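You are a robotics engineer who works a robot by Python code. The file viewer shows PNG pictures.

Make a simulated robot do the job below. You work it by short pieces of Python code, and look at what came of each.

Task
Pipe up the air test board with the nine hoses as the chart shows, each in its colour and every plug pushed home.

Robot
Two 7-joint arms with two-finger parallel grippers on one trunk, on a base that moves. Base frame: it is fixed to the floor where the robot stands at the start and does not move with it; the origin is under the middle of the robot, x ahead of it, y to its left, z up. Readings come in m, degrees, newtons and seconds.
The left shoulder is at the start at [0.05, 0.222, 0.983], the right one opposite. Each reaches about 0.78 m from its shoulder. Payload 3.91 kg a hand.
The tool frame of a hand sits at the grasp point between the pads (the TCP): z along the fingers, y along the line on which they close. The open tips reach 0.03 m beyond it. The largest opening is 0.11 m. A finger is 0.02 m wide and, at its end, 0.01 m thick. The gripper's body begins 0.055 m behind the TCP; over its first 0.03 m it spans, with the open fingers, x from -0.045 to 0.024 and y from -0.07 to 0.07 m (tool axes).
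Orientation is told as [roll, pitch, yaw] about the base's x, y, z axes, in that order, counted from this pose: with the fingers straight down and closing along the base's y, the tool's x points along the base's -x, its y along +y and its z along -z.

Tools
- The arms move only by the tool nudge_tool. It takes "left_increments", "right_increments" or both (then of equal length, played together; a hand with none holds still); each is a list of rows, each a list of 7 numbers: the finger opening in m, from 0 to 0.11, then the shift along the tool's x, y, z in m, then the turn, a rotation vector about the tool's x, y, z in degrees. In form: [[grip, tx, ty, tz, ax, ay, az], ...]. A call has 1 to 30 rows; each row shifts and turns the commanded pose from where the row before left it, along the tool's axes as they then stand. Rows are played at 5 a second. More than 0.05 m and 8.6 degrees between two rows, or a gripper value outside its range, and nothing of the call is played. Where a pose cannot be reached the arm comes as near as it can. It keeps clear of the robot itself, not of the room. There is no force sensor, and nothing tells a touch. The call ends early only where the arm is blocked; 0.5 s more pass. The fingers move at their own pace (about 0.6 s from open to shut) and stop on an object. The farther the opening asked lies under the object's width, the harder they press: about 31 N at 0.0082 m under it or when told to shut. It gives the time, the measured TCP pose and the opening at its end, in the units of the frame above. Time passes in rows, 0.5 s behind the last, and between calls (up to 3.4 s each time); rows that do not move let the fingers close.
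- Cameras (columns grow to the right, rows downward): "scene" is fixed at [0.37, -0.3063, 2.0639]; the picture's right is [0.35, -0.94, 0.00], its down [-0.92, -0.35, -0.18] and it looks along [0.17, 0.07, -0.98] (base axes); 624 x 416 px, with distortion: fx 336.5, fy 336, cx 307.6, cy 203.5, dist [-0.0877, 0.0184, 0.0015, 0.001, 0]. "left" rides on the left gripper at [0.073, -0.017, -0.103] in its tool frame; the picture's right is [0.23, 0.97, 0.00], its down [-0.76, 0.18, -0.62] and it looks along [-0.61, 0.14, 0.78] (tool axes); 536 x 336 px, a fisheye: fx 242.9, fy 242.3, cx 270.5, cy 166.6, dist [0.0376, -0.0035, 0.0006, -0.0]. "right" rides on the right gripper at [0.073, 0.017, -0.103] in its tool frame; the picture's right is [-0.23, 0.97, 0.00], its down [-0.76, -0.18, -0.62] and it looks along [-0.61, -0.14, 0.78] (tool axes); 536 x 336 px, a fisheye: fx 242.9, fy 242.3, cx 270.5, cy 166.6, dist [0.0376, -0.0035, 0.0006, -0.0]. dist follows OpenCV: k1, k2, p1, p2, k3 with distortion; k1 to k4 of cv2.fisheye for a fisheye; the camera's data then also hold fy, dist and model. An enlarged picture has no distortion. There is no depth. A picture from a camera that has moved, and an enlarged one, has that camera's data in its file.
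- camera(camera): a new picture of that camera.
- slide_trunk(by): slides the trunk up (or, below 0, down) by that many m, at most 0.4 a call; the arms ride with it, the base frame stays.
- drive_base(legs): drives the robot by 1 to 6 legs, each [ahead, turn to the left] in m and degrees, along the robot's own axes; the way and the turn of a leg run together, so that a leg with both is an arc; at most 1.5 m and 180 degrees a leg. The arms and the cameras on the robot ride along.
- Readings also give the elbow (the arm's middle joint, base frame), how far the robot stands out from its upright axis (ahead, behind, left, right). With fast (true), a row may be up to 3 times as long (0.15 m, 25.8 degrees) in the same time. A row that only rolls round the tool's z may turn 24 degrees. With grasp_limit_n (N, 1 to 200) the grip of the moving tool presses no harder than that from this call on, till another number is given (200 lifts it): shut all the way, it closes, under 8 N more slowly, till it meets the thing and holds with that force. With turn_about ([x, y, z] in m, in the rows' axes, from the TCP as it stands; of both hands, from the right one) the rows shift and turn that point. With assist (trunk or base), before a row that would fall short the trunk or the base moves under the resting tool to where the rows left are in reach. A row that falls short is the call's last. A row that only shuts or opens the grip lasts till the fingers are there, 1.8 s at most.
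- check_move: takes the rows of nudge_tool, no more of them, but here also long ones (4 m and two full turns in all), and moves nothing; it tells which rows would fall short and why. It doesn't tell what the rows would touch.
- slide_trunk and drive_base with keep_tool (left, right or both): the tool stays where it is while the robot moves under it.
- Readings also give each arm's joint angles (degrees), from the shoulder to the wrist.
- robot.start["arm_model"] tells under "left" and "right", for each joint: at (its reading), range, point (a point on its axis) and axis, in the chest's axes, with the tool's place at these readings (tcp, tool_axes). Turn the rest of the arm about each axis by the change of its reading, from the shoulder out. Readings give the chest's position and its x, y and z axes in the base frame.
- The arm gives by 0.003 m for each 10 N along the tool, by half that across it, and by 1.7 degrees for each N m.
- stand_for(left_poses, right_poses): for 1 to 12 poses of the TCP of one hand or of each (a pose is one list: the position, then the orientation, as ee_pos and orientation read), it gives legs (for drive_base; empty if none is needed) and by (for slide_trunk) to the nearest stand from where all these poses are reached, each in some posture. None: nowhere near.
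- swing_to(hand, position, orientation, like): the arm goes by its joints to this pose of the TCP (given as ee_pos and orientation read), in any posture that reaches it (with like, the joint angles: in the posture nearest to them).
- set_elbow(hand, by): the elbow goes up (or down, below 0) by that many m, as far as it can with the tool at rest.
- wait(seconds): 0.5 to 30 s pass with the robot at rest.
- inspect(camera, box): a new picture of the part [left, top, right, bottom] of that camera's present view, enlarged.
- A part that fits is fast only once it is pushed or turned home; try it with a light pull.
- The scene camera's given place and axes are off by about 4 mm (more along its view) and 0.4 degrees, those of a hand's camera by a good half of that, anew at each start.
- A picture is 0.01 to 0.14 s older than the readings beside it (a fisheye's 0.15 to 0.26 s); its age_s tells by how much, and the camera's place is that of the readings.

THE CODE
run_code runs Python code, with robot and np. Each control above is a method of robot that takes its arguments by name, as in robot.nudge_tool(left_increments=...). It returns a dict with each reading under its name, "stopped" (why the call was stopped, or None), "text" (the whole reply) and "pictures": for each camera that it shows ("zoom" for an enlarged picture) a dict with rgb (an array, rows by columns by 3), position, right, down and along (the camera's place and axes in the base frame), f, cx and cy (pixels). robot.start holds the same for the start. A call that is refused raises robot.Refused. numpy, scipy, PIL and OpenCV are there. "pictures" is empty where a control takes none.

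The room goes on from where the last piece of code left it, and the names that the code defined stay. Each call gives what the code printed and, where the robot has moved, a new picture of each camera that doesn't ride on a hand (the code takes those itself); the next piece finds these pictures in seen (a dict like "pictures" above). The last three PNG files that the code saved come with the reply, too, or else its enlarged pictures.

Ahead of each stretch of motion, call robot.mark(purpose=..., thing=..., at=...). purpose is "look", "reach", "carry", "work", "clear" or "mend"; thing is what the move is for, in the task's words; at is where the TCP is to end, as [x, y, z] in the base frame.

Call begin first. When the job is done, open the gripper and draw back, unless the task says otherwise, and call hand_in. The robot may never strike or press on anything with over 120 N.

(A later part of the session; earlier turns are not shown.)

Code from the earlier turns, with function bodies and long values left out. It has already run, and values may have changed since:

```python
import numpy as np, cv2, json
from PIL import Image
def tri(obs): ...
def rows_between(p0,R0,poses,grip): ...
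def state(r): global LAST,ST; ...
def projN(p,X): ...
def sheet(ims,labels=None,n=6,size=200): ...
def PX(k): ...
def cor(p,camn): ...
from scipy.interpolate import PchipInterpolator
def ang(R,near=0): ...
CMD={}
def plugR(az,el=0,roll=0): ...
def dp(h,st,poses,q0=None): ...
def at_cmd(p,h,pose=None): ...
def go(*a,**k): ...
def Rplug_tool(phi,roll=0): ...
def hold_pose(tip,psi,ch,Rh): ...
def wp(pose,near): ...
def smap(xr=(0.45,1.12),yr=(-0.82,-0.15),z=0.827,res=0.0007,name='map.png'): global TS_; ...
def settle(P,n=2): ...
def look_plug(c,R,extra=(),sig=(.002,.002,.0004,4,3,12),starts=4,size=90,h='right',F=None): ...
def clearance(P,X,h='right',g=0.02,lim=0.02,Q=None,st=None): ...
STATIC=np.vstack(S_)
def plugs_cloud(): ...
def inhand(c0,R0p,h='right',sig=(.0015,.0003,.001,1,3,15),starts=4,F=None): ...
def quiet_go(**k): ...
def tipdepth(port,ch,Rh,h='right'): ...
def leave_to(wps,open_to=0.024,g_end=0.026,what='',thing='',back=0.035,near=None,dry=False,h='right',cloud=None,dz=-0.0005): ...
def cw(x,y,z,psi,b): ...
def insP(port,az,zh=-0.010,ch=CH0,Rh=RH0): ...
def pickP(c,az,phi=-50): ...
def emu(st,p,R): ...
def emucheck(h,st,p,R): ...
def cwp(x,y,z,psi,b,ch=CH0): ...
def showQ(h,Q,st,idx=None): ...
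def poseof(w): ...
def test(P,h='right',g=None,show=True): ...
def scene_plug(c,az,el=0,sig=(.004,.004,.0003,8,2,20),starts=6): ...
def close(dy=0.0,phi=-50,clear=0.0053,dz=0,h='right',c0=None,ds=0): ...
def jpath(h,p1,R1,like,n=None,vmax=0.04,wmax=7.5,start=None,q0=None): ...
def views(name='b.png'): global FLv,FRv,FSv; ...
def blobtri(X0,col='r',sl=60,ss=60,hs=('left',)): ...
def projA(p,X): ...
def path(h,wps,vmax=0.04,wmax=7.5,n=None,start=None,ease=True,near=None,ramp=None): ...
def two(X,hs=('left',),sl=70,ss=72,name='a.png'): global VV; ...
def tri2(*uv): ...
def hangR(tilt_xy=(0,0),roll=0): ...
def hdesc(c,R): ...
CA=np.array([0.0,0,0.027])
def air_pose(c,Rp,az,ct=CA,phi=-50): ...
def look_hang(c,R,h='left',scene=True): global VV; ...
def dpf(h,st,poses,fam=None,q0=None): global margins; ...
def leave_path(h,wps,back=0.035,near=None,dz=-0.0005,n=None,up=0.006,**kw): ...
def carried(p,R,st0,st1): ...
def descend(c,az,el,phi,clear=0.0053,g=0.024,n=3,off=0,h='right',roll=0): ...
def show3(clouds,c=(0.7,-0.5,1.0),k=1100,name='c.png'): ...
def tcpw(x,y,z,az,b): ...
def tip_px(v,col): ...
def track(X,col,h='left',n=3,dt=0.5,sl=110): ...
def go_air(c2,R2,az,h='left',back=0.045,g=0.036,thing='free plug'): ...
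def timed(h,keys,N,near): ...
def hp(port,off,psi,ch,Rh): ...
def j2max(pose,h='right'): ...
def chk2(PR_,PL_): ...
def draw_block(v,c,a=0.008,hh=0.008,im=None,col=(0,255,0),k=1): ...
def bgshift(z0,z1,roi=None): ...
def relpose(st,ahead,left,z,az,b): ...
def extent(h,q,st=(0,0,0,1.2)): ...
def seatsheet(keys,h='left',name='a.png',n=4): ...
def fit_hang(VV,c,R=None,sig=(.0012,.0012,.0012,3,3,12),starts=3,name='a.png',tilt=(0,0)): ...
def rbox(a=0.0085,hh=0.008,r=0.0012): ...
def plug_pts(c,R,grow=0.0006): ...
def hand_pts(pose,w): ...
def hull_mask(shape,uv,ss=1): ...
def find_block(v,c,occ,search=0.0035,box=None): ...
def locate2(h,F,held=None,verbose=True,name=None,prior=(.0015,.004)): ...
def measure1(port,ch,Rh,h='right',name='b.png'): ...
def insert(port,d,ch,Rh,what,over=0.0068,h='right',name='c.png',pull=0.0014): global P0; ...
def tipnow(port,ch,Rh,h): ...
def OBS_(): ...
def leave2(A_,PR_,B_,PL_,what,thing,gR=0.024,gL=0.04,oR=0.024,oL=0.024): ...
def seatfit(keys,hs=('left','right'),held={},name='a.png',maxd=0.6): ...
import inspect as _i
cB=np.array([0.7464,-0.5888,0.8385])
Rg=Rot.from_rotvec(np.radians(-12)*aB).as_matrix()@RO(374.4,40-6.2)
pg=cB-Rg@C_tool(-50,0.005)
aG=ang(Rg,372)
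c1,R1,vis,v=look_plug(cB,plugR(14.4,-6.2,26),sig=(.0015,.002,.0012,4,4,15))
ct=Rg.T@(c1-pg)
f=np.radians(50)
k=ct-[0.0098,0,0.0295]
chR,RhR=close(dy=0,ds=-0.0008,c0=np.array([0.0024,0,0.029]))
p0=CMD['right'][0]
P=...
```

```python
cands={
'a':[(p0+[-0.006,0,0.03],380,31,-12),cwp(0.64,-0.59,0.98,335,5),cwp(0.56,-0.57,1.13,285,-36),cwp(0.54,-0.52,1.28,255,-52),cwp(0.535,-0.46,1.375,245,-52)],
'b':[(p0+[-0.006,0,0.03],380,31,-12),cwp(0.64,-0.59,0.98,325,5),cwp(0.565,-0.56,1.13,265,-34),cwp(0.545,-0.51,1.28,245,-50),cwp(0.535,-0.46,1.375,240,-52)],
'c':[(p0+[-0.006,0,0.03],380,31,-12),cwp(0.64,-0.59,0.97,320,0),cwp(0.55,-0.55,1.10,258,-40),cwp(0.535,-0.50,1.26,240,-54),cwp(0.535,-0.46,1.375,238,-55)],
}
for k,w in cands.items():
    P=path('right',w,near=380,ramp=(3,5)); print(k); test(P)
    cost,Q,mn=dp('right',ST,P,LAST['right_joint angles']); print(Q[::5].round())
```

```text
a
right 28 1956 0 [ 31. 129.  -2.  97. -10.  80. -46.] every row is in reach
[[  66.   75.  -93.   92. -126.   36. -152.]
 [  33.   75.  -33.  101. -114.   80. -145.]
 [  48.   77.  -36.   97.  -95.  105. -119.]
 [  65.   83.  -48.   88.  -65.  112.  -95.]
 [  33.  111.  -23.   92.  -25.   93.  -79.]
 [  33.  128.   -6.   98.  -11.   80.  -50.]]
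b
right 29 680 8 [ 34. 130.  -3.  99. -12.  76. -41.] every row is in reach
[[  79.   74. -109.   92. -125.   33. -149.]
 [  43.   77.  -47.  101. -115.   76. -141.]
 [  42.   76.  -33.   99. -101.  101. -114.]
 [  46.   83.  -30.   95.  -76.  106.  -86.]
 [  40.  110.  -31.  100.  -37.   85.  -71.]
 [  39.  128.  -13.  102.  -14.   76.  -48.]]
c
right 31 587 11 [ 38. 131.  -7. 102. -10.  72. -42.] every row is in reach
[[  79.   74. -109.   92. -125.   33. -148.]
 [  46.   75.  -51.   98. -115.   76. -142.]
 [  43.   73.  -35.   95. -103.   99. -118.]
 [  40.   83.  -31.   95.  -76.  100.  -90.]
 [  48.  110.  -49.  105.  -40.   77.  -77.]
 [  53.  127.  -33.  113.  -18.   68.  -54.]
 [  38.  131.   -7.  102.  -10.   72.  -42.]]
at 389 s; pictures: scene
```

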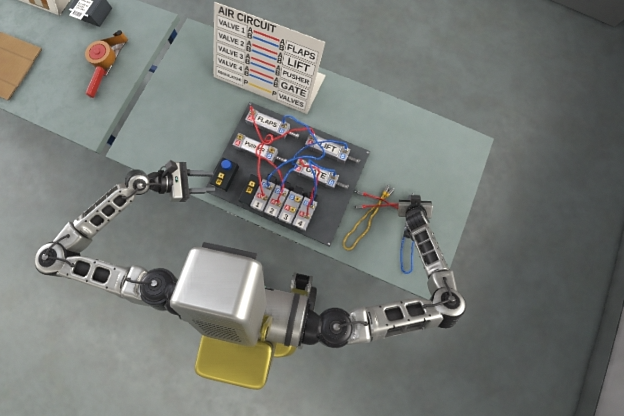

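```python
P1=path('right',cands['c'],near=380,ramp=(3,5))
P2=path('right',[cwp(0.515,-0.30,1.385,225,-52),cwp(0.53,-0.18,1.39,212,-50),cwp(0.56,-0.095,1.39,203,-50)],near=238,ramp=(6,6),start=P1[-1])
h1=hp('3B',[0,0,0.09],183,chR,RhR); h2=hp('3B',[0,0,0.028],183,chR,RhR)
P3=path('right',[h1,h2],near=203,start=P2[-1])
test(P1+P2+P3)
cost,Q,mn=dp('right',ST,P1+P2+P3,LAST['right_joint angles']); print(Q[::5].round())
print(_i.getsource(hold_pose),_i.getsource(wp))
```

```text
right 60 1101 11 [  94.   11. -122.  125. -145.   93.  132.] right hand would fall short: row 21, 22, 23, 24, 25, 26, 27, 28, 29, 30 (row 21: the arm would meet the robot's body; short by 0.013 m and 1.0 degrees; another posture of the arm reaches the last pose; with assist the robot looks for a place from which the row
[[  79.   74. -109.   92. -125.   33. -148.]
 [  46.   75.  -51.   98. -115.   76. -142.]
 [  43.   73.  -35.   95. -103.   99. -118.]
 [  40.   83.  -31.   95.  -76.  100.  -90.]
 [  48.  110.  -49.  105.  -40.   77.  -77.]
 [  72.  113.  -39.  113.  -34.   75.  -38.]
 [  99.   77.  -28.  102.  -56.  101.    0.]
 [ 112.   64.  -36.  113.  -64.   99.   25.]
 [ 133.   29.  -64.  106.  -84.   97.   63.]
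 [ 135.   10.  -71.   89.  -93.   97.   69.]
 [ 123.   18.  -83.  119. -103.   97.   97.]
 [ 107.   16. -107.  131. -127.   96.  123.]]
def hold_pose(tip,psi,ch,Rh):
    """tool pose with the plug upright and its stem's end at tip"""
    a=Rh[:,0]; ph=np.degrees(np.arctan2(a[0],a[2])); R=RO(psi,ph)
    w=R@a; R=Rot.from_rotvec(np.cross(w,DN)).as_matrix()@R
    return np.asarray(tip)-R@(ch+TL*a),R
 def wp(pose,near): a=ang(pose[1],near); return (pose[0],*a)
at 389 s; pictures: scene
```

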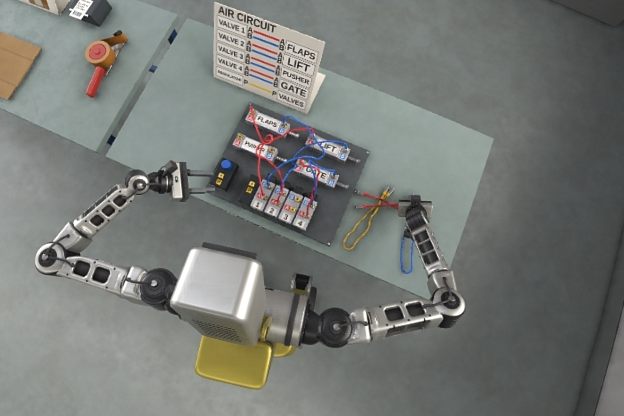

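```python
def full(w,endw):
    P1=path('right',w+[endw],near=380,ramp=(3,5))
    P2=path('right',[cwp(0.53,-0.30,1.385,218,-52),cwp(0.535,-0.18,1.39,210,-50),cwp(0.56,-0.095,1.39,203,-50)],near=endw[1],ramp=(6,6),start=P1[-1])
    P3=path('right',[h1,h2],near=203,start=P2[-1]); return P1,P2,P3
s0=(p0+[-0.006,0,0.03],380,31,-12)
C={
'd':([s0,cwp(0.64,-0.56,0.98,325,5),cwp(0.57,-0.49,1.12,265,-30),cwp(0.56,-0.45,1.27,240,-48)],cwp(0.56,-0.42,1.375,232,-52)),
'e':([s0,cwp(0.66,-0.56,0.98,325,5),cwp(0.61,-0.50,1.12,265,-30),cwp(0.59,-0.46,1.27,240,-48)],cwp(0.57,-0.43,1.375,232,-52)),
'f':([s0,cwp(0.64,-0.55,0.97,315,5),cwp(0.56,-0.47,1.10,245,-25),cwp(0.55,-0.44,1.26,222,-46)],cwp(0.55,-0.42,1.375,220,-52)),
'g':([s0,cwp(0.66,-0.58,0.98,325,5),cwp(0.63,-0.54,1.12,265,-30),cwp(0.61,-0.49,1.27,240,-48)],cwp(0.57,-0.44,1.375,232,-52)),
}
for k,(w,e) in C.items():
    P1,P2,P3=full(w,e); print(k,len(P1)); test(P1); test(P1+P2+P3)
    cost,Q,mn=dp('right',ST,P1,LAST['right_joint angles']); print('max j2',Q[:,1].max().round())
r=robot.check_move(right_increments=rows_between(*CMD['right'],P1[:30],0)); print(r.keys())
```

```text
d 29
right 29 637 6 [ 27. 123.  14. 104. -27.  69. -20.] every row is in reach
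right 57 1053 6 [  94.   11. -122.  125. -145.   93.  132.] right hand would fall short: row 21, 22, 23, 24, 25, 26, 27, 28, 29, 30 (row 21: the arm would meet the robot's body; short by 0.038 m and 3.0 degrees; another posture of the arm reaches the last pose; with assist the robot looks for a place from which the row
max j2 123.0
e 29
right 29 639 8 [ 23. 119.  18. 102. -32.  71. -18.] every row is in reach
right 57 915 8 [  94.   11. -122.  125. -145.   93.  132.] right hand would fall short: row 21, 22, 23, 24, 25, 26, 27, 28, 29, 30 (row 21: the arm would meet the robot's body; short by 0.038 m and 3.0 degrees; another posture of the arm reaches the last pose; with assist the robot looks for a place from which the row
max j2 119.0
f 31
right 31 613 12 [ 34. 130.   9. 111. -31.  63.  -7.] every row is in reach
right 59 1014 10 [  94.   11. -122.  125. -145.   93.  132.] right hand would fall short: row 21, 22, 23, 24, 25, 26, 27, 28, 29, 30 (row 21: the arm would meet the robot's body; short by 0.017 m and 1.0 degrees; another posture of the arm reaches the last pose; with assist the robot looks for a place from which the row
max j2 130.0
g 29
right 29 624 13 [114.  74. -48. 101. -62.  98.   4.] every row is in reach
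right 58 875 13 [  94.   11. -122.  125. -145.   93.  132.] right hand would fall short: row 21, 22, 23, 24, 25, 26, 27, 28, 29, 30 (row 21: the arm would meet the robot's body; short by 0.018 m and 1.0 degrees; another posture of the arm reaches the last pose; with assist the robot looks for a place from which the row
max j2 88.0
dict_keys(['stopped', 'text', 'every row is in reach', 'pictures'])
at 389 s; pictures: scene
```

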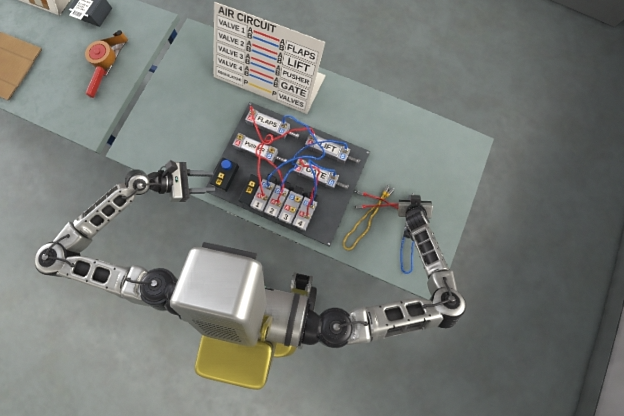

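```python
def full(w,endw,ps=(245,245,243)):
    P1=path('right',w+[endw],near=380,ramp=(3,5))
    P2=path('right',[cwp(0.515,-0.30,1.385,ps[0],-52),cwp(0.53,-0.18,1.39,ps[1],-50),cwp(0.56,-0.095,1.39,ps[2],-50)],near=endw[1],ramp=(6,6),start=P1[-1])
    P3=path('right',[cwp(0.56,-0.15,1.15,215,-50),h1,h2],near=ps[2],start=P2[-1]); return P1,P2,P3
C['c']=(cands['c'][:-1],cwp(0.535,-0.46,1.375,243,-53))
C['g2']=([s0,cwp(0.66,-0.58,0.98,328,5),cwp(0.61,-0.55,1.12,272,-32),cwp(0.585,-0.50,1.27,250,-48)],cwp(0.55,-0.44,1.375,245,-52))
for k in ['c','d','g','g2']:
    w,e=C[k]; P1,P2,P3=full(w,e); print(k,len(P1)); test(P1+P2); test(P1+P2+P3)
```

```text
c 31
right 46 883 11 [119.  20. -58.  91. -83.  84.  29.] every row is in reach
right 60 1176 7 [  86.   15. -115.  125. -150.   98.  124.] every row is in reach
d 29
right 43 859 6 [119.  20. -58.  91. -83.  84.  29.] every row is in reach
right 57 1152 6 [  86.   15. -115.  125. -150.   98.  124.] every row is in reach
g 29
right 44 687 13 [119.  20. -58.  91. -83.  84.  29.] every row is in reach
right 58 980 7 [  86.   15. -115.  125. -150.   98.  124.] every row is in reach
g2 29
right 43 890 4 [119.  20. -58.  91. -83.  84.  29.] every row is in reach
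right 57 1184 4 [  86.   15. -115.  125. -150.   98.  124.] every row is in reach
at 389 s; pictures: scene
```

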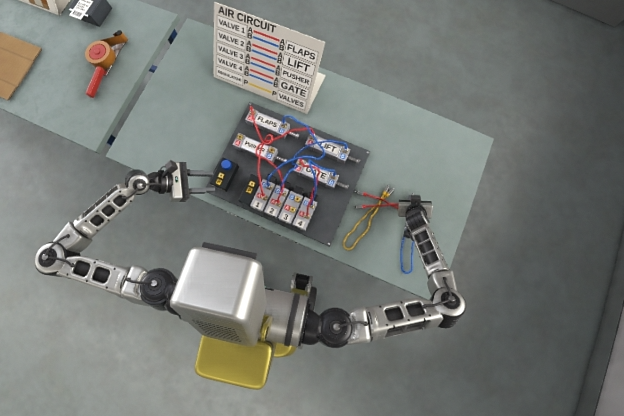

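```python
w,e=C['c']; P1,P2,P3=full(w,e)
if test(P1):
    robot.mark(purpose='carry',thing='last blue hose',at=P1[-1][0].tolist())
    go(right=settle(P1,1),gr=0.0)
    smap((0.35,0.86),(-0.80,-0.25),z=0.83,res=0.0006,name='map.png'); views('b.png')
```

```text
right 31 581 11 [ 33. 129.  -3.  98. -10.  77. -45.] every row is in reach
right t=396.0 cmd [ 0.5239 -0.4817  1.3909] err mm [ 1.  -1.4 -1.1] deg [ 0.26  0.07 -0.06] w 0.0123 q [122  80 -57  99 -49  99  -8] elb [ 0.35 -0.7   1.25] chest 1.203
at 397 s; pictures: scene, map.png, b.png
```

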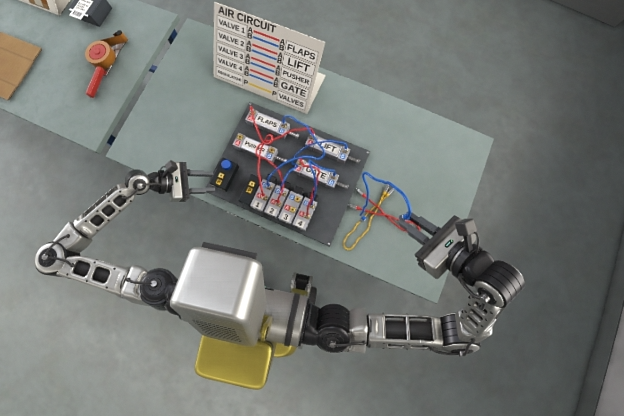

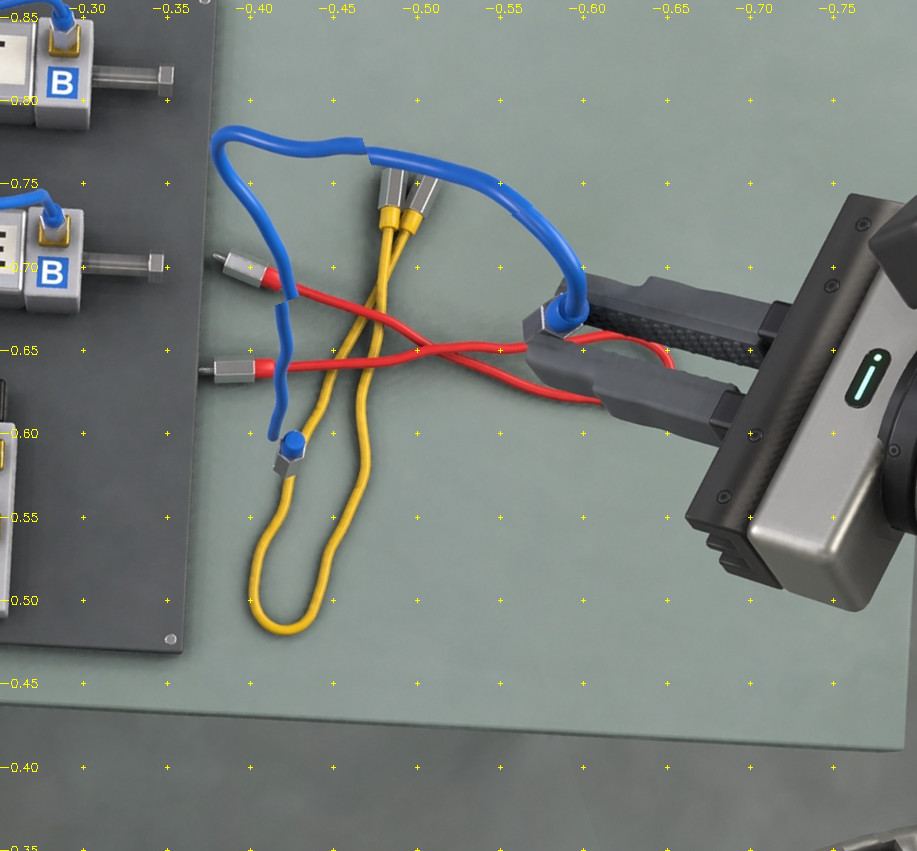

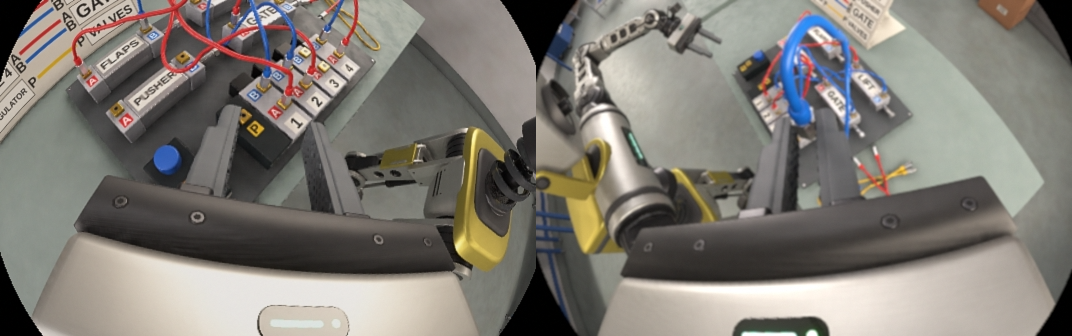

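```python
views('b.png')
zs=cor(robot.inspect(camera='scene',box=[330,150,450,270])['pictures']['zoom'],'scene')
zr=at_cmd(robot.inspect(camera='right',box=[210,0,370,160])['pictures']['zoom'],'right')
zl=at_cmd(robot.inspect(camera='left',box=[290,0,450,120])['pictures']['zoom'],'left')
print([z_['rgb'].shape for z_ in (zs,zr,zl)])
Image.fromarray(zs['rgb']).save('a.png');Image.fromarray(zr['rgb']).save('b.png');Image.fromarray(zl['rgb']).save('c.png')
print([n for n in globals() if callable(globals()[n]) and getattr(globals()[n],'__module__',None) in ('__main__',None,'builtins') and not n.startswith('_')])
```

```text
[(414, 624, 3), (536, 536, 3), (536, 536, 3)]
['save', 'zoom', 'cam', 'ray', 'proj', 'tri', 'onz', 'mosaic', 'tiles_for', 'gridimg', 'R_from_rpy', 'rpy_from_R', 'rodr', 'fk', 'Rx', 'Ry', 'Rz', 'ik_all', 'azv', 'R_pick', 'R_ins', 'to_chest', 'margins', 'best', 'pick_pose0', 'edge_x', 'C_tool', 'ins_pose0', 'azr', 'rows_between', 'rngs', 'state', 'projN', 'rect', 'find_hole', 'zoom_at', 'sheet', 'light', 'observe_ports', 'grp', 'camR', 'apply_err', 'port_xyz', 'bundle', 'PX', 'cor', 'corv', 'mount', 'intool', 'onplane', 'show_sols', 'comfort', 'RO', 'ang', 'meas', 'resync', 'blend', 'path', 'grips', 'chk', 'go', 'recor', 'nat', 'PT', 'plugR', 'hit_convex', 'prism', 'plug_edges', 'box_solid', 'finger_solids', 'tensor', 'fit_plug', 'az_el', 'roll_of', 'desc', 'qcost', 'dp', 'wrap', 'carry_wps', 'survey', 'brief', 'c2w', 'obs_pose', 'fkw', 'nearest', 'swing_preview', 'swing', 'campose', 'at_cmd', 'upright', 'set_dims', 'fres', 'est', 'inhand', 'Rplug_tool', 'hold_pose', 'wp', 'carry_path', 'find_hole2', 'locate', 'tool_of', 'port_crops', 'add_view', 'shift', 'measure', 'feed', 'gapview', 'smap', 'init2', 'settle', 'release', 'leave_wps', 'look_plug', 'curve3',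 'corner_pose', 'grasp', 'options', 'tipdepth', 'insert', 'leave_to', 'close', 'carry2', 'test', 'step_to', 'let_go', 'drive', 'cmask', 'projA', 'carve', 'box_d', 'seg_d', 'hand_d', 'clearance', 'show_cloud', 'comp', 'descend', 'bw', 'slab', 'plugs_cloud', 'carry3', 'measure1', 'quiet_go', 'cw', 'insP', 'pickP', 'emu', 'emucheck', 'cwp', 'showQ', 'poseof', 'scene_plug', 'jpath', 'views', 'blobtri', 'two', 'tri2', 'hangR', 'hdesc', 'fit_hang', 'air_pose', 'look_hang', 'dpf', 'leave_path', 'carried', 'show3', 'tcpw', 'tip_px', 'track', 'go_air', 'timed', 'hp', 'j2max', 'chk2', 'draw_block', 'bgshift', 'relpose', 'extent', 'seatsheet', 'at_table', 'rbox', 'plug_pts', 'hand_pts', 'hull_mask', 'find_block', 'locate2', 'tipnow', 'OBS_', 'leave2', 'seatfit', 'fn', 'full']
at 401 s; pictures: a.png, b.png, c.png
```

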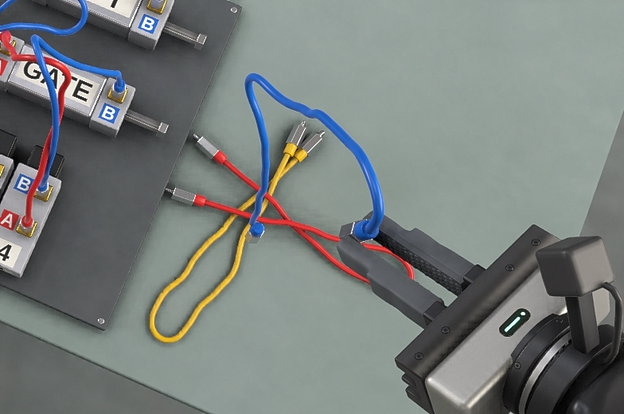

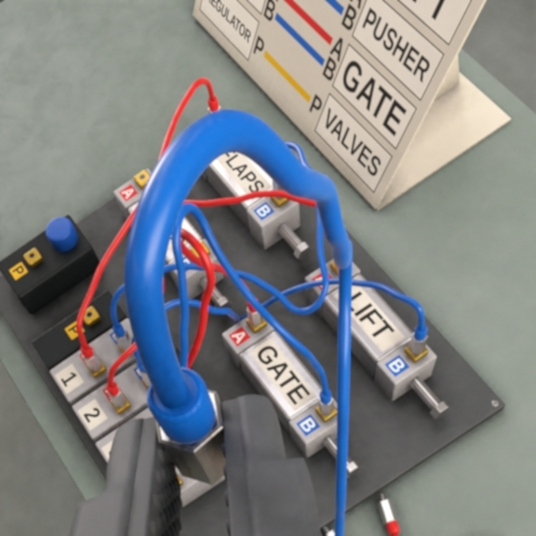

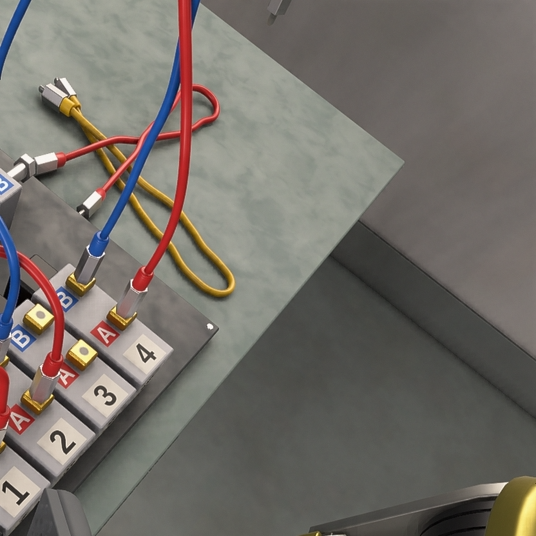

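```python
X,e=tri([(zs,256,238),(zl,276,8)]); print('plug',X.round(3),e)
X1,e=tri([(zs,250,76),(zr,345,262)]); print('bulge',X1.round(3),e)
X1,e=tri([(zs,315,113),(zr,327,182)]); print('kink',X1.round(3),e)
X1,e=tri([(zs,368,165),(zr,160,190)]); print('top',X1.round(3),e)
```

```text
plug [ 0.589 -0.46   0.976] [0.0029, 0.0029]
bulge [ 0.646 -0.377  1.256] [0.0011, 0.0011]
kink [ 0.604 -0.415  1.36 ] [0.001, 0.001]
top [ 0.557 -0.443  1.424] [0.0066, 0.0066]
at 401 s; pictures: none, as the robot has not moved
```

```python
zs2=cor(robot.inspect(camera='scene',box=[225,105,335,215])['pictures']['zoom'],'scene')
zl2=at_cmd(robot.inspect(camera='left',box=[90,0,310,140])['pictures']['zoom'],'left')
zr2=at_cmd(robot.inspect(camera='right',box=[215,15,315,115])['pictures']['zoom'],'right')
for z_,n in ((zs2,'a'),(zl2,'b'),(zr2,'c')):
    k=900/z_['rgb'].shape[1]; im=cv2.resize(z_['rgb'],None,fx=k,fy=k,interpolation=cv2.INTER_CUBIC); print(z_['rgb'].shape,k)
    for p in ('PB','PA','3B','3A','VP','RP'):
        u=projN(z_,PX(p))*k; cv2.drawMarker(im,(int(u[0]),int(u[1])),(0,255,0),cv2.MARKER_CROSS,10)
    Image.fromarray(im).save(n+'.png')
```

```text
(414, 624, 3) 1.4423076923076923
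(536, 536, 3) 1.6791044776119404
(536, 536, 3) 1.6791044776119404
at 405 s; pictures: a.png, b.png, c.png
```

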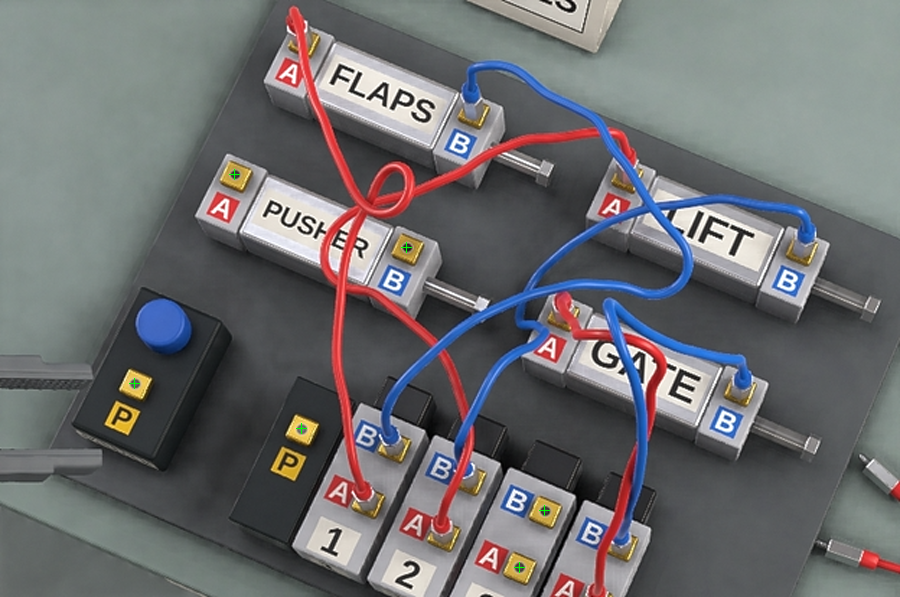

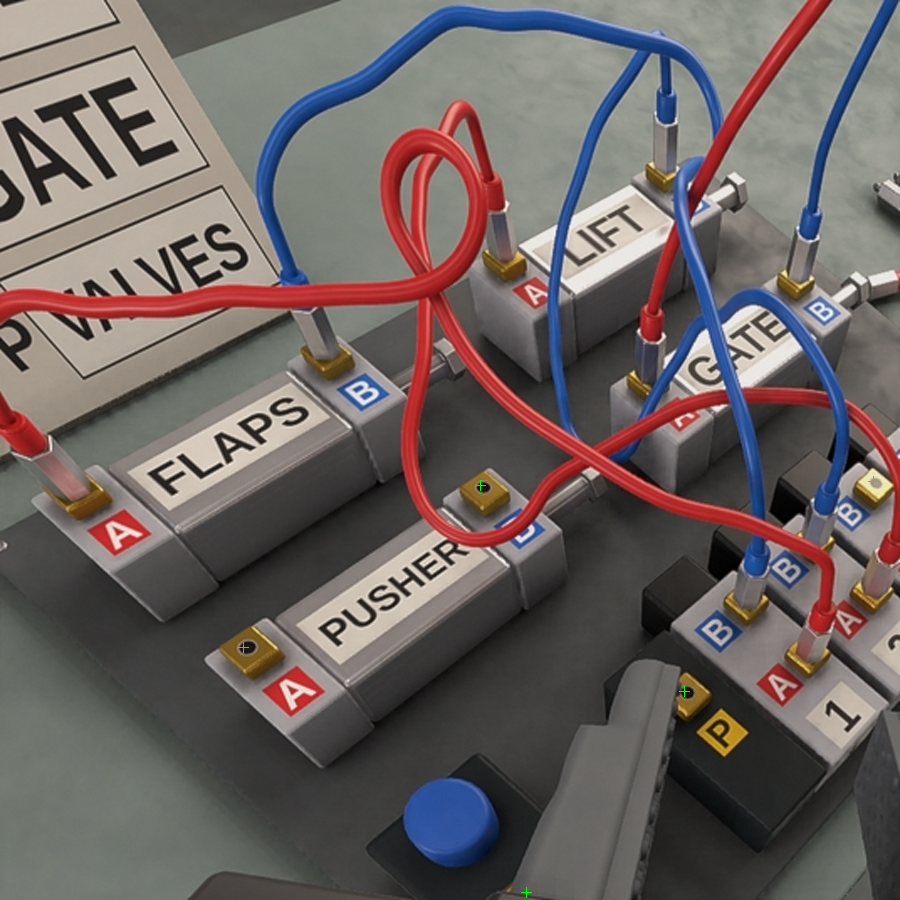

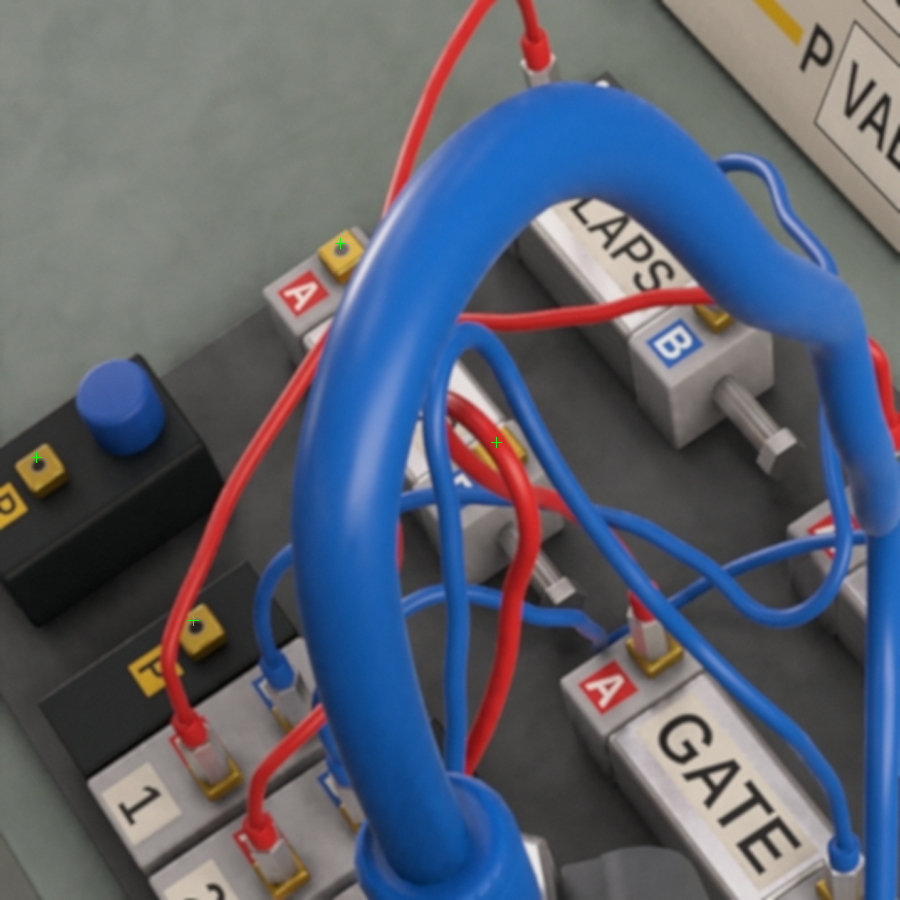

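```python
ks=900/624;kl=900/536
def c3(ps,pl):
    ps=np.array(ps,float)/ks; pl=np.array(pl,float)/kl
    def dens(P,n):
        s=np.r_[0,np.cumsum(np.linalg.norm(np.diff(P,axis=0),axis=1))]; return PchipInterpolator(s,P)(np.linspace(0,s[-1],n))
    A=dens(ps,60);B=dens(pl,160); E=np.zeros((60,160));XX=np.zeros((60,160,3))
    for i,a in enumerate(A):
        for j,b in enumerate(B):
            X,e=tri([(zs2,*a),(zl2,*b)]);E[i,j]=e[0];XX[i,j]=X
    D=E[0]**2+1e-7*np.arange(160)**2;bk=[]
    for i in range(1,60):
        dist=np.linalg.norm(XX[i][:,None]-XX[i-1][None],axis=2); M=D[None]+0.15*dist**2+np.where(np.arange(160)[None]>np.arange(160)[:,None],1,0); b=M.argmin(1);bk.append(b);D=M.min(1)+E[i]**2
    j=D.argmin();o=[]
    for i in range(59,-1,-1):
        o.append(np.r_[XX[i,j],E[i,j]])
        if i:j=bk[i-1][j]
    return np.array(o[::-1])
H1=c3([(305,80),(325,140),(345,185),(365,208),(390,212),(408,195),(405,170),(390,165),(374,185),(360,220),(345,260),(337,320),(338,380),(348,430),(358,480)],[(0,305),(100,302),(200,298),(300,295),(400,293),(450,275),(475,220),(465,160),(430,138),(395,160),(390,200),(410,255),(450,330),(500,395),(560,440),(640,490),(720,515),(790,535),(822,570),(825,610)])
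H2=c3([(628,150),(610,132),(560,137),(500,152),(450,178),(400,195),(360,212),(335,230),(327,255),(340,280),(380,297),(420,335),(455,375),(468,430),(460,480),(443,520)],[(492,185),(478,130),(458,105),(430,150),(420,210),(425,290),(422,350),(410,420),(415,490),(450,530),(490,540),(525,520),(560,480),(620,440),(700,405),(780,397),(850,405),(890,450),(900,500),(890,545)])
H3=c3([(470,90),(478,68),(520,72),(560,105),(605,130),(640,185),(675,230),(688,265),(665,292),(600,285),(540,290),(480,318),(430,355),(395,395),(388,430)],[(290,275),(265,190),(295,115),(370,80),(450,15),(560,28),(660,45),(705,80),(718,130),(700,163),(683,190),(700,280),(730,380),(752,470),(758,545)])
for H in (H1,H2,H3): print(H[::4].round(3))
```

```text
[[ 0.775  0.047  0.978  0.   ]
 [ 0.753  0.03   0.983  0.   ]
 [ 0.731  0.011  0.988  0.   ]
 [ 0.713 -0.008  0.99   0.   ]
 [ 0.703 -0.032  0.994  0.001]
 [ 0.713 -0.053  1.011  0.001]
 [ 0.73  -0.037  1.009  0.001]
 [ 0.714 -0.025  0.995  0.   ]
 [ 0.695 -0.021  0.978  0.   ]
 [ 0.672 -0.021  0.968  0.   ]
 [ 0.649 -0.025  0.964  0.   ]
 [ 0.626 -0.033  0.958  0.001]
 [ 0.602 -0.043  0.958  0.001]
 [ 0.582 -0.056  0.956  0.   ]
 [ 0.562 -0.068  0.949  0.   ]]
[[ 0.824 -0.157  0.934  0.002]
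 [ 0.818 -0.133  0.951  0.   ]
 [ 0.801 -0.107  0.954  0.   ]
 [ 0.784 -0.083  0.951  0.   ]
 [ 0.763 -0.061  0.943  0.   ]
 [ 0.744 -0.038  0.939  0.001]
 [ 0.727 -0.012  0.927  0.   ]
 [ 0.706  0.009  0.913  0.   ]
 [ 0.679 -0.002  0.907  0.   ]
 [ 0.673 -0.035  0.917  0.   ]
 [ 0.659 -0.067  0.932  0.001]
 [ 0.642 -0.098  0.943  0.   ]
 [ 0.621 -0.121  0.949  0.   ]
 [ 0.593 -0.135  0.956  0.   ]
 [ 0.564 -0.139  0.945  0.001]]
[[ 0.823 -0.043  0.945  0.005]
 [ 0.835 -0.064  0.959  0.   ]
 [ 0.827 -0.097  0.967  0.001]
 [ 0.814 -0.13   0.983  0.001]
 [ 0.801 -0.159  0.983  0.   ]
 [ 0.781 -0.183  0.982  0.   ]
 [ 0.765 -0.21   0.979  0.001]
 [ 0.744 -0.227  0.969  0.   ]
 [ 0.726 -0.207  0.959  0.   ]
 [ 0.716 -0.177  0.963  0.001]
 [ 0.699 -0.151  0.979  0.001]
 [ 0.679 -0.129  0.983  0.   ]
 [ 0.655 -0.11   0.98   0.   ]
 [ 0.63  -0.094  0.974  0.   ]
 [ 0.605 -0.081  0.956  0.001]]
at 405 s; pictures: none, as the robot has not moved
```

```python
def densify(H,n=150):
    s=np.r_[0,np.cumsum(np.linalg.norm(np.diff(H[:,:3],axis=0),axis=1)+1e-6)]; return PchipInterpolator(s,H[:,:3])(np.linspace(0,s[-1],n))
H1d=densify(np.vstack([[*PX('FA')[:2],0.92],[0.825,0.085,0.965],H1[:,:3],[*PX('1A')[:2],0.92]]));H2d=densify(np.vstack([H2[:,:3],[*PX('2A')[:2],0.92]]));H3d=densify(np.vstack([H3[1:,:3],[*PX('1B')[:2],0.92]]))
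for ps in (285,275):
    P2=path('right',[cwp(0.495,-0.42,1.385,ps-13,-52),cwp(0.48,-0.32,1.39,ps,-52),cwp(0.48,-0.20,1.39,ps-3,-52),cwp(0.487,-0.10,1.39,262,-51),cwp(0.495,-0.04,1.39,247,-50)],near=243,ramp=(5,6),vmax=0.035,wmax=6)
    P3=path('right',[cwp(0.53,-0.13,1.15,215,-50),h1,h2],near=247,start=P2[-1])
    test(P2); test(P2+P3)
    cost,Q,mn=dp('right',ST,P2,LAST['right_joint angles']); print(Q[::4].round())
```

```text
right 23 196 9 [136.  17. -76.  92. -68.  67.  33.] every row is in reach
right 38 475 6 [  90.   13. -119.  125. -147.   96.  128.] every row is in reach
[[124.  80. -60.  98. -48.  99.  -9.]
 [119.  75. -55.  93. -39. 104. -18.]
 [118.  64. -57.  93. -29. 101. -25.]
 [122.  48. -66.  97. -33.  83. -20.]
 [128.  33. -71.  98. -51.  69.   5.]
 [137.  20. -78.  94. -64.  65.  28.]]
right 20 147 13 [136.  17. -76.  92. -68.  67.  33.] every row is in reach
right 35 424 6 [  90.   13. -119.  125. -147.   96.  128.] every row is in reach
[[125.  80. -61.  98. -48.  99.  -9.]
 [120.  74. -55.  96. -38. 102. -14.]
 [124.  60. -64. 100. -33.  88. -16.]
 [125.  40. -65. 101. -48.  73.   1.]
 [134.  21. -75.  94. -64.  66.  25.]]
at 406 s; pictures: scene
```

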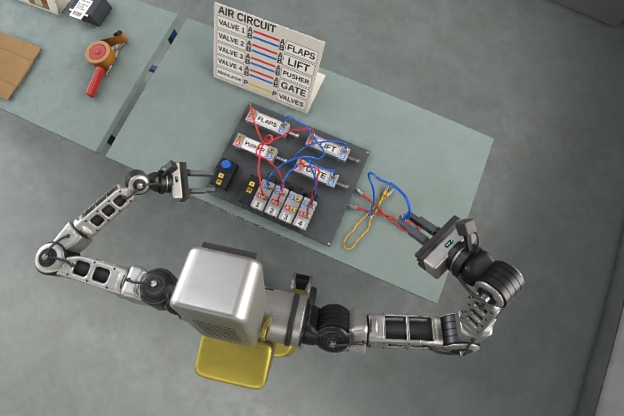

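```python
ps=282
P2=path('right',[cwp(0.495,-0.42,1.385,ps-13,-52),cwp(0.48,-0.32,1.39,ps,-52),cwp(0.48,-0.20,1.39,ps-3,-52),cwp(0.487,-0.10,1.39,262,-51),cwp(0.495,-0.04,1.39,247,-50)],near=243,ramp=(6,6),vmax=0.035,wmax=6)
if test(P2):
    robot.mark(purpose='carry',thing='last blue hose',at=P2[-1][0].tolist())
    go(right=settle(P2,1),gr=0.0); views('b.png')
```

```text
right 22 184 10 [133.  16. -72.  92. -72.  71.  34.] every row is in reach
right t=411.1 cmd [ 0.4858 -0.0616  1.4071] err mm [-0.7  0.5  0.3] deg [ 0.27 -0.39 -0.11] w 0.0123 q [143  18 -85  92 -60  61  29] elb [ 0.43 -0.47  1.43] chest 1.202
at 411 s; pictures: scene, b.png
```

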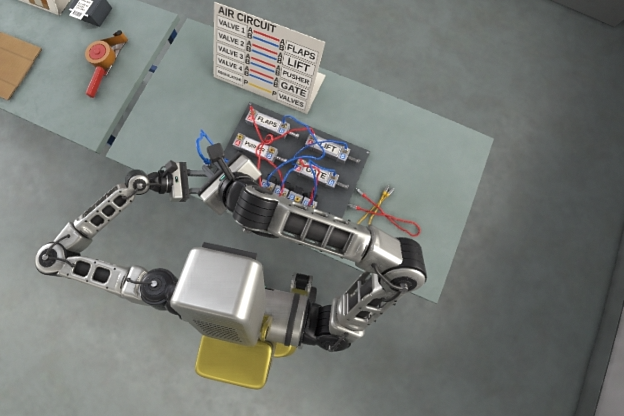

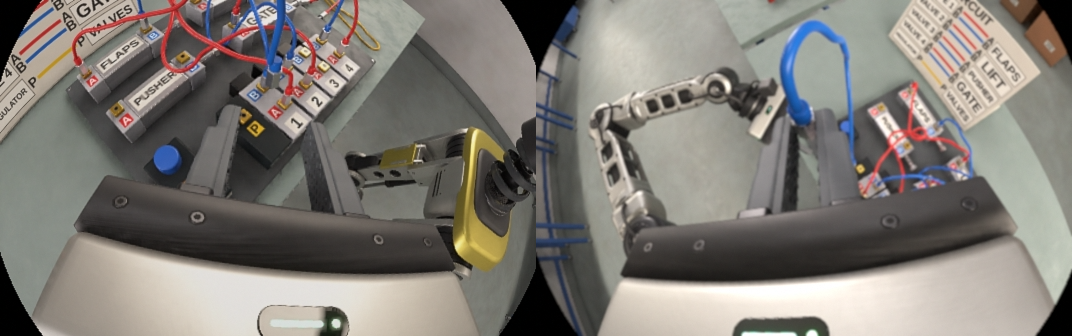

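```python
print(CA)
two(np.array([0.545,-0.005,0.99]),hs=('left','right'),sl=70)
```

```text
[0.    0.    0.027]
[500, 500, 754]
at 412 s; pictures: a.png
```

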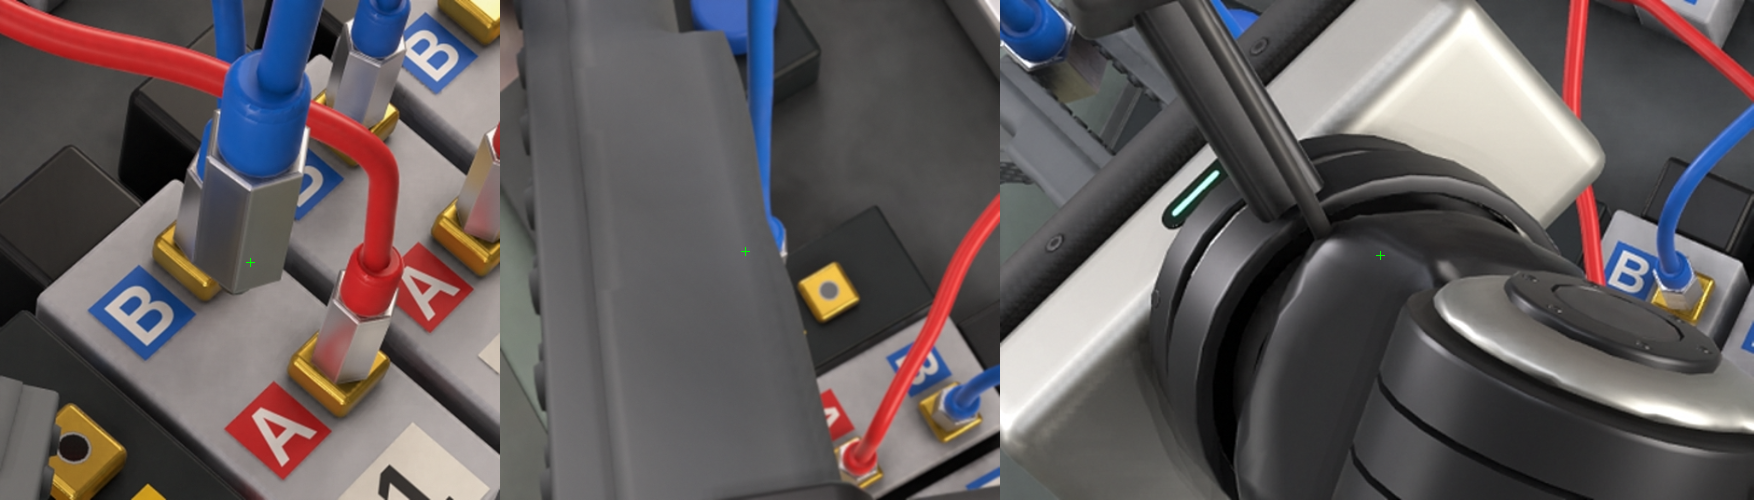

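```python
Xc,e=tri2((272,88),(500+266,228)); print(Xc.round(4),e)
X=Xc-[0,0,0.024]
two(X,hs=('left','right'),sl=70,name='c.png'); VV=VV[:1]
c2,R2=fit_hang(VV,X,sig=(.002,.002,.002,5,5,12),tilt=(-0.1,0))
```

```text
[ 0.5508 -0.0076  1.0196] [0.0003, 0.0003]
[500, 500, 754]
c [ 0.5495 -0.0085  0.9969] lean xy [-3.4 -3.3] deg, flats az 28 sc [0.325, 0.4, 0.409, 0.405]
at 412 s; pictures: c.png, a.png
```

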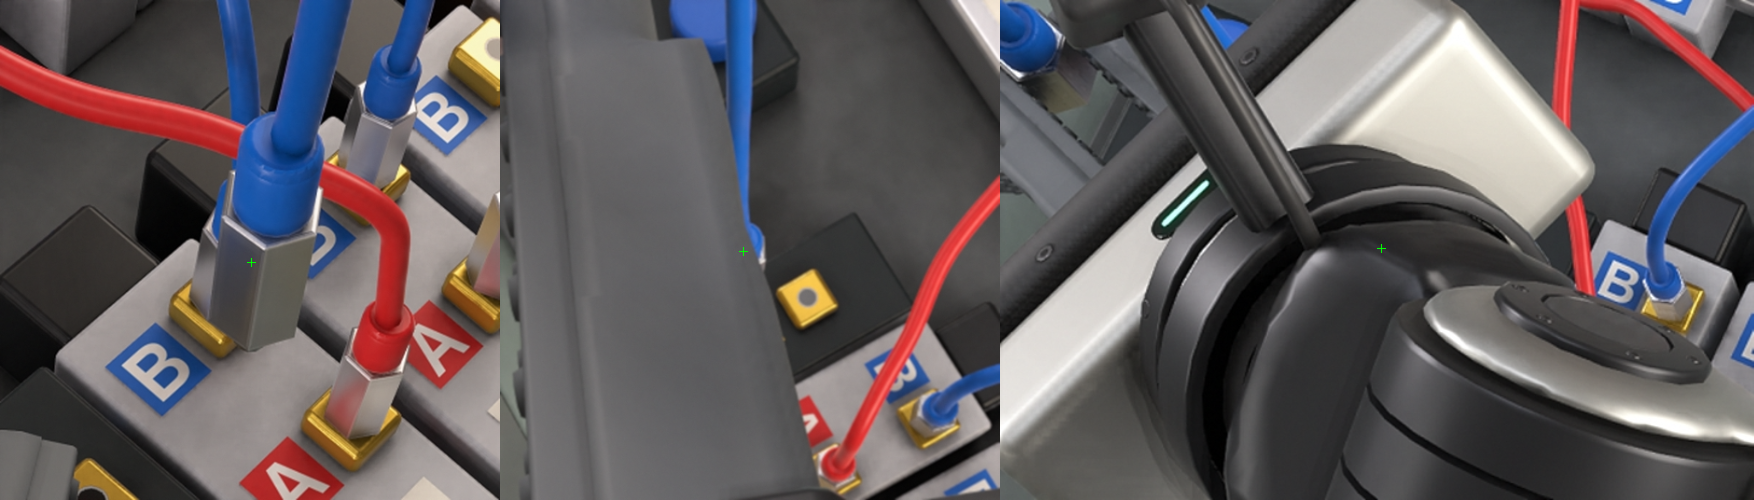

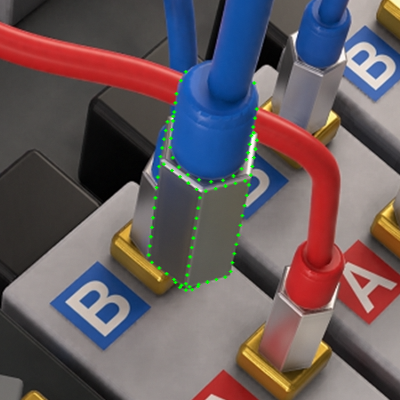

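```python
c2,R2=go_air(c2,R2,-61,'left',thing='free plug of the last blue hose')
```

```text
left 3 116 22 [ 69.  72. -81. 119. -68.  41. -37.] every row is in reach
left t=413.5 cmd [0.5405 0.0106 1.0138] err mm [-0.9  3.3 -0.2] deg [-0.09 -0.02 -0.11] w 0.0357 q [ 73  73 -85 120 -66  39 -39] elb [0.24 0.31 1.17] chest 1.202
c [ 0.5523 -0.0106  0.9974] lean xy [-3.4 -2.5] deg, flats az 30 sc 0.273 | in tool [ 2.7 -1.3 29.4] phi -50.7 side -0.5 roll 29
at 414 s; pictures: scene, b.png
```

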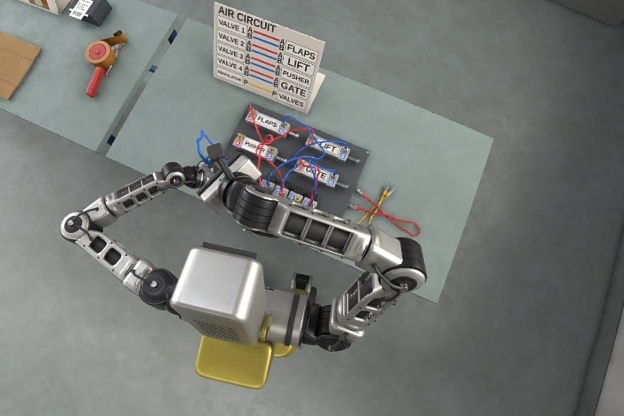

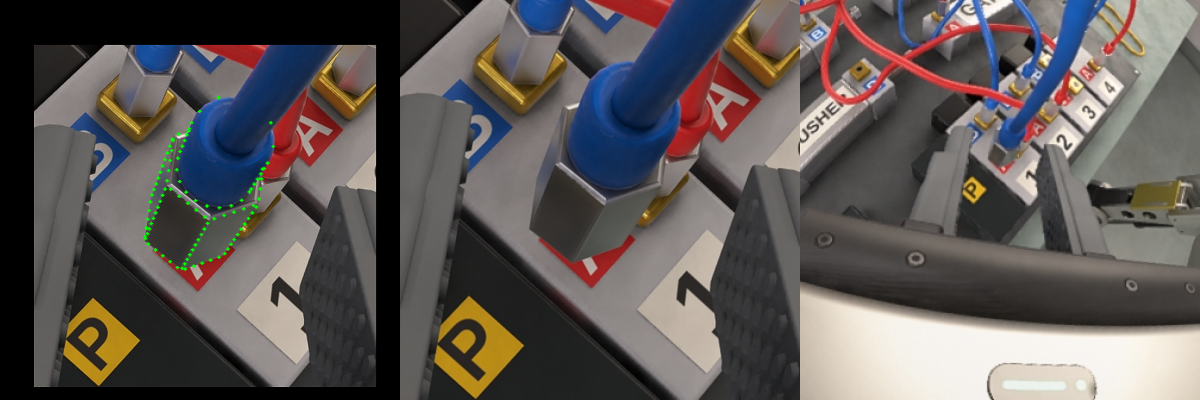

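```python
c2,R2=look_hang(c2,R2,'left')
```

```text
c [ 0.5523 -0.0106  0.9975] lean xy [-3.4 -2.5] deg, flats az 30 sc 0.282 | in tool [ 2.8 -1.2 29.3] phi -50.7 side -0.4 roll 29
at 414 s; pictures: b.png
```

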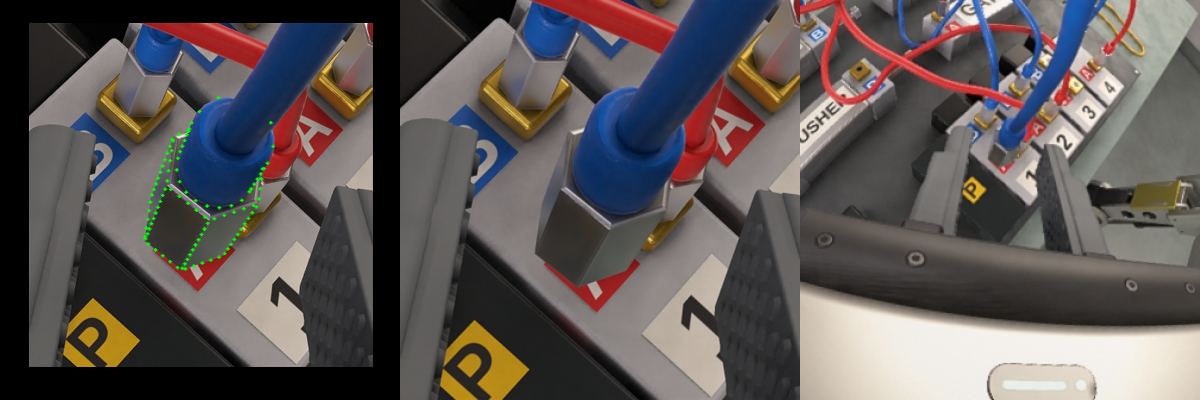

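```python
p,R=CMD['left']; p=p+R@np.array([0.0026,-0.0012,0.0022])
go(left=[(p,R)]*4,gl=[0.028,0.02,0.0,0.0],free=False)
chL,RhL,vis,z=inhand(np.array([0,0,0.027]),Rplug_tool(-50,30),h='left',sig=(.0015,.0004,.001,2,3,20),starts=6); Image.fromarray(sheet([vis,z['rgb']],None,2,400)).save('a.png')
```

```text
left t=414.8 cmd [0.5431 0.0087 1.0143] err mm [-0.2  2.4  0.3] deg [-0.11  0.04 -0.18] w 0.0123 q [ 73  72 -85 119 -67  39 -38] elb [0.24 0.31 1.17] chest 1.202
left in hand c [-1.47 -0.12 28.25] phi -51.3 side -0.3 roll -30 tip [-18.63  -0.25  42.01] sc 0.250
at 415 s; pictures: scene, a.png
```

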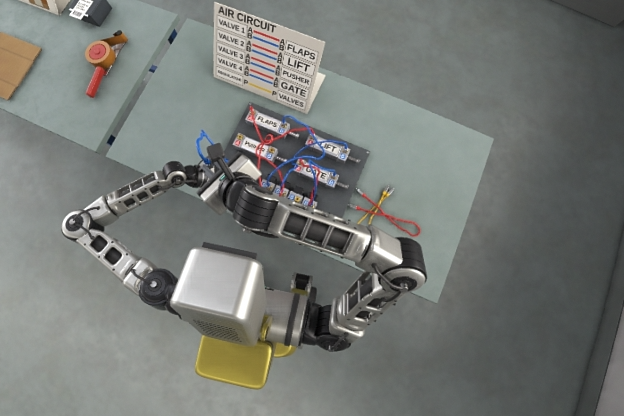

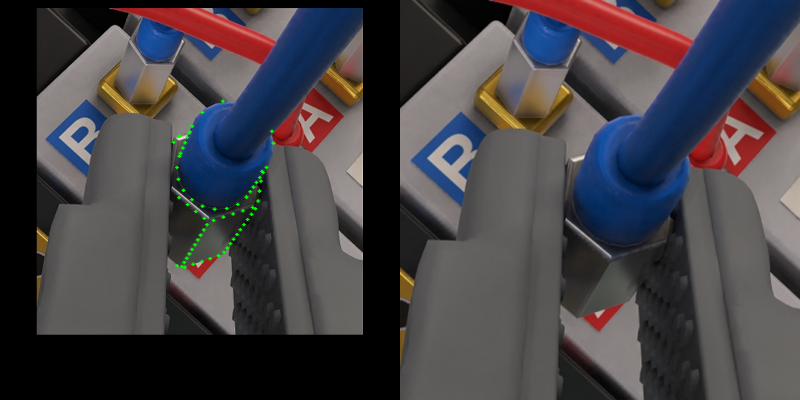

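```python
def OBS_():
    return np.vstack([STATIC,plugs_cloud(),np.linspace(PX('GB')+[0,0,0.04],[0.645,-0.21,1.16],40),np.linspace(PX('4B')+[0,0,0.04],[0.645,-0.21,1.16],40),np.linspace(PX('4A')+[0,0,0.04],[0.56,-0.245,1.05],30),np.linspace([0.56,-0.245,1.05],[0.64,-0.21,1.15],30)])
N=22
for psR in (183,177):
    PR_=timed('right',[(7,*cwp(0.52,-0.11,1.22,218,-50,chR)),(13,*hp('3B',[-0.008,0.008,0.16],psR+3,chR,RhR)),(18,*hp('3B',[0,0,0.05],psR,chR,RhR)),(22,*hp('3B',[0,0,0.006],psR,chR,RhR))],N,247)
    test(PR_); clearance(PR_,OBS_(),'right',0.013); clearance(PR_,np.vstack([H1d,H2d,H3d]),'right',0.013)
PL_=timed('left',[(7,*cwp(0.625,0.05,0.99,121,-51,chL)),(13,*hp('PB',[-0.04,0.065,0.055],122,chL,RhL)),(18,*hp('PB',[-0.003,0.005,0.045],122,chL,RhL)),(22,*hp('PB',[0,0,0.006],122,chL,RhL))],N,120)
test(PL_,'left'); clearance(PL_,OBS_(),'left',0.013)
print(chk2(PR_,PL_))
print([round(float(np.linalg.norm(a[0]+a[1]@chR-b[0]-b[1]@chL)),2) for a,b in zip(PR_,PL_)])
```

```text
right max step 0.035 m 6.7 deg
right 22 230 10 [  95.    7. -127.  123. -145.   90.  137.] every row is in reach
  min 0.012 rail row 21/22 at [ 0.55 -0.24  0.98] | close: 17:ra19 18:ra17 19:ra14 20:ra12 21:ra12
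  min 0.031 finger row 17/22 at [ 0.57 -0.14  0.95] | close: 
right max step 0.035 m 8.1 deg
right 22 210 12 [  95.    4. -126.  120. -140.   92.  141.] every row is in reach
  min 0.017 rail row 21/22 at [ 0.55 -0.24  0.98] | close: 19:ra20 20:ra18 21:ra17
  min 0.029 finger row 18/22 at [ 0.56 -0.14  0.94] | close: 
left max step 0.018 m 1.1 deg
left 22 28 26 [ 71.  39. -89.  76. -60.  36. -55.] every row is in reach
  min 0.020 finger row 21/22 at [ 0.73 -0.02  0.88] | close: 
every row is in reach
[0.39, 0.38, 0.36, 0.34, 0.33, 0.31, 0.3, 0.29, 0.28, 0.28, 0.27, 0.27, 0.26, 0.25, 0.24, 0.22, 0.21, 0.21, 0.21, 0.21, 0.21, 0.21]
at 415 s; pictures: scene
```

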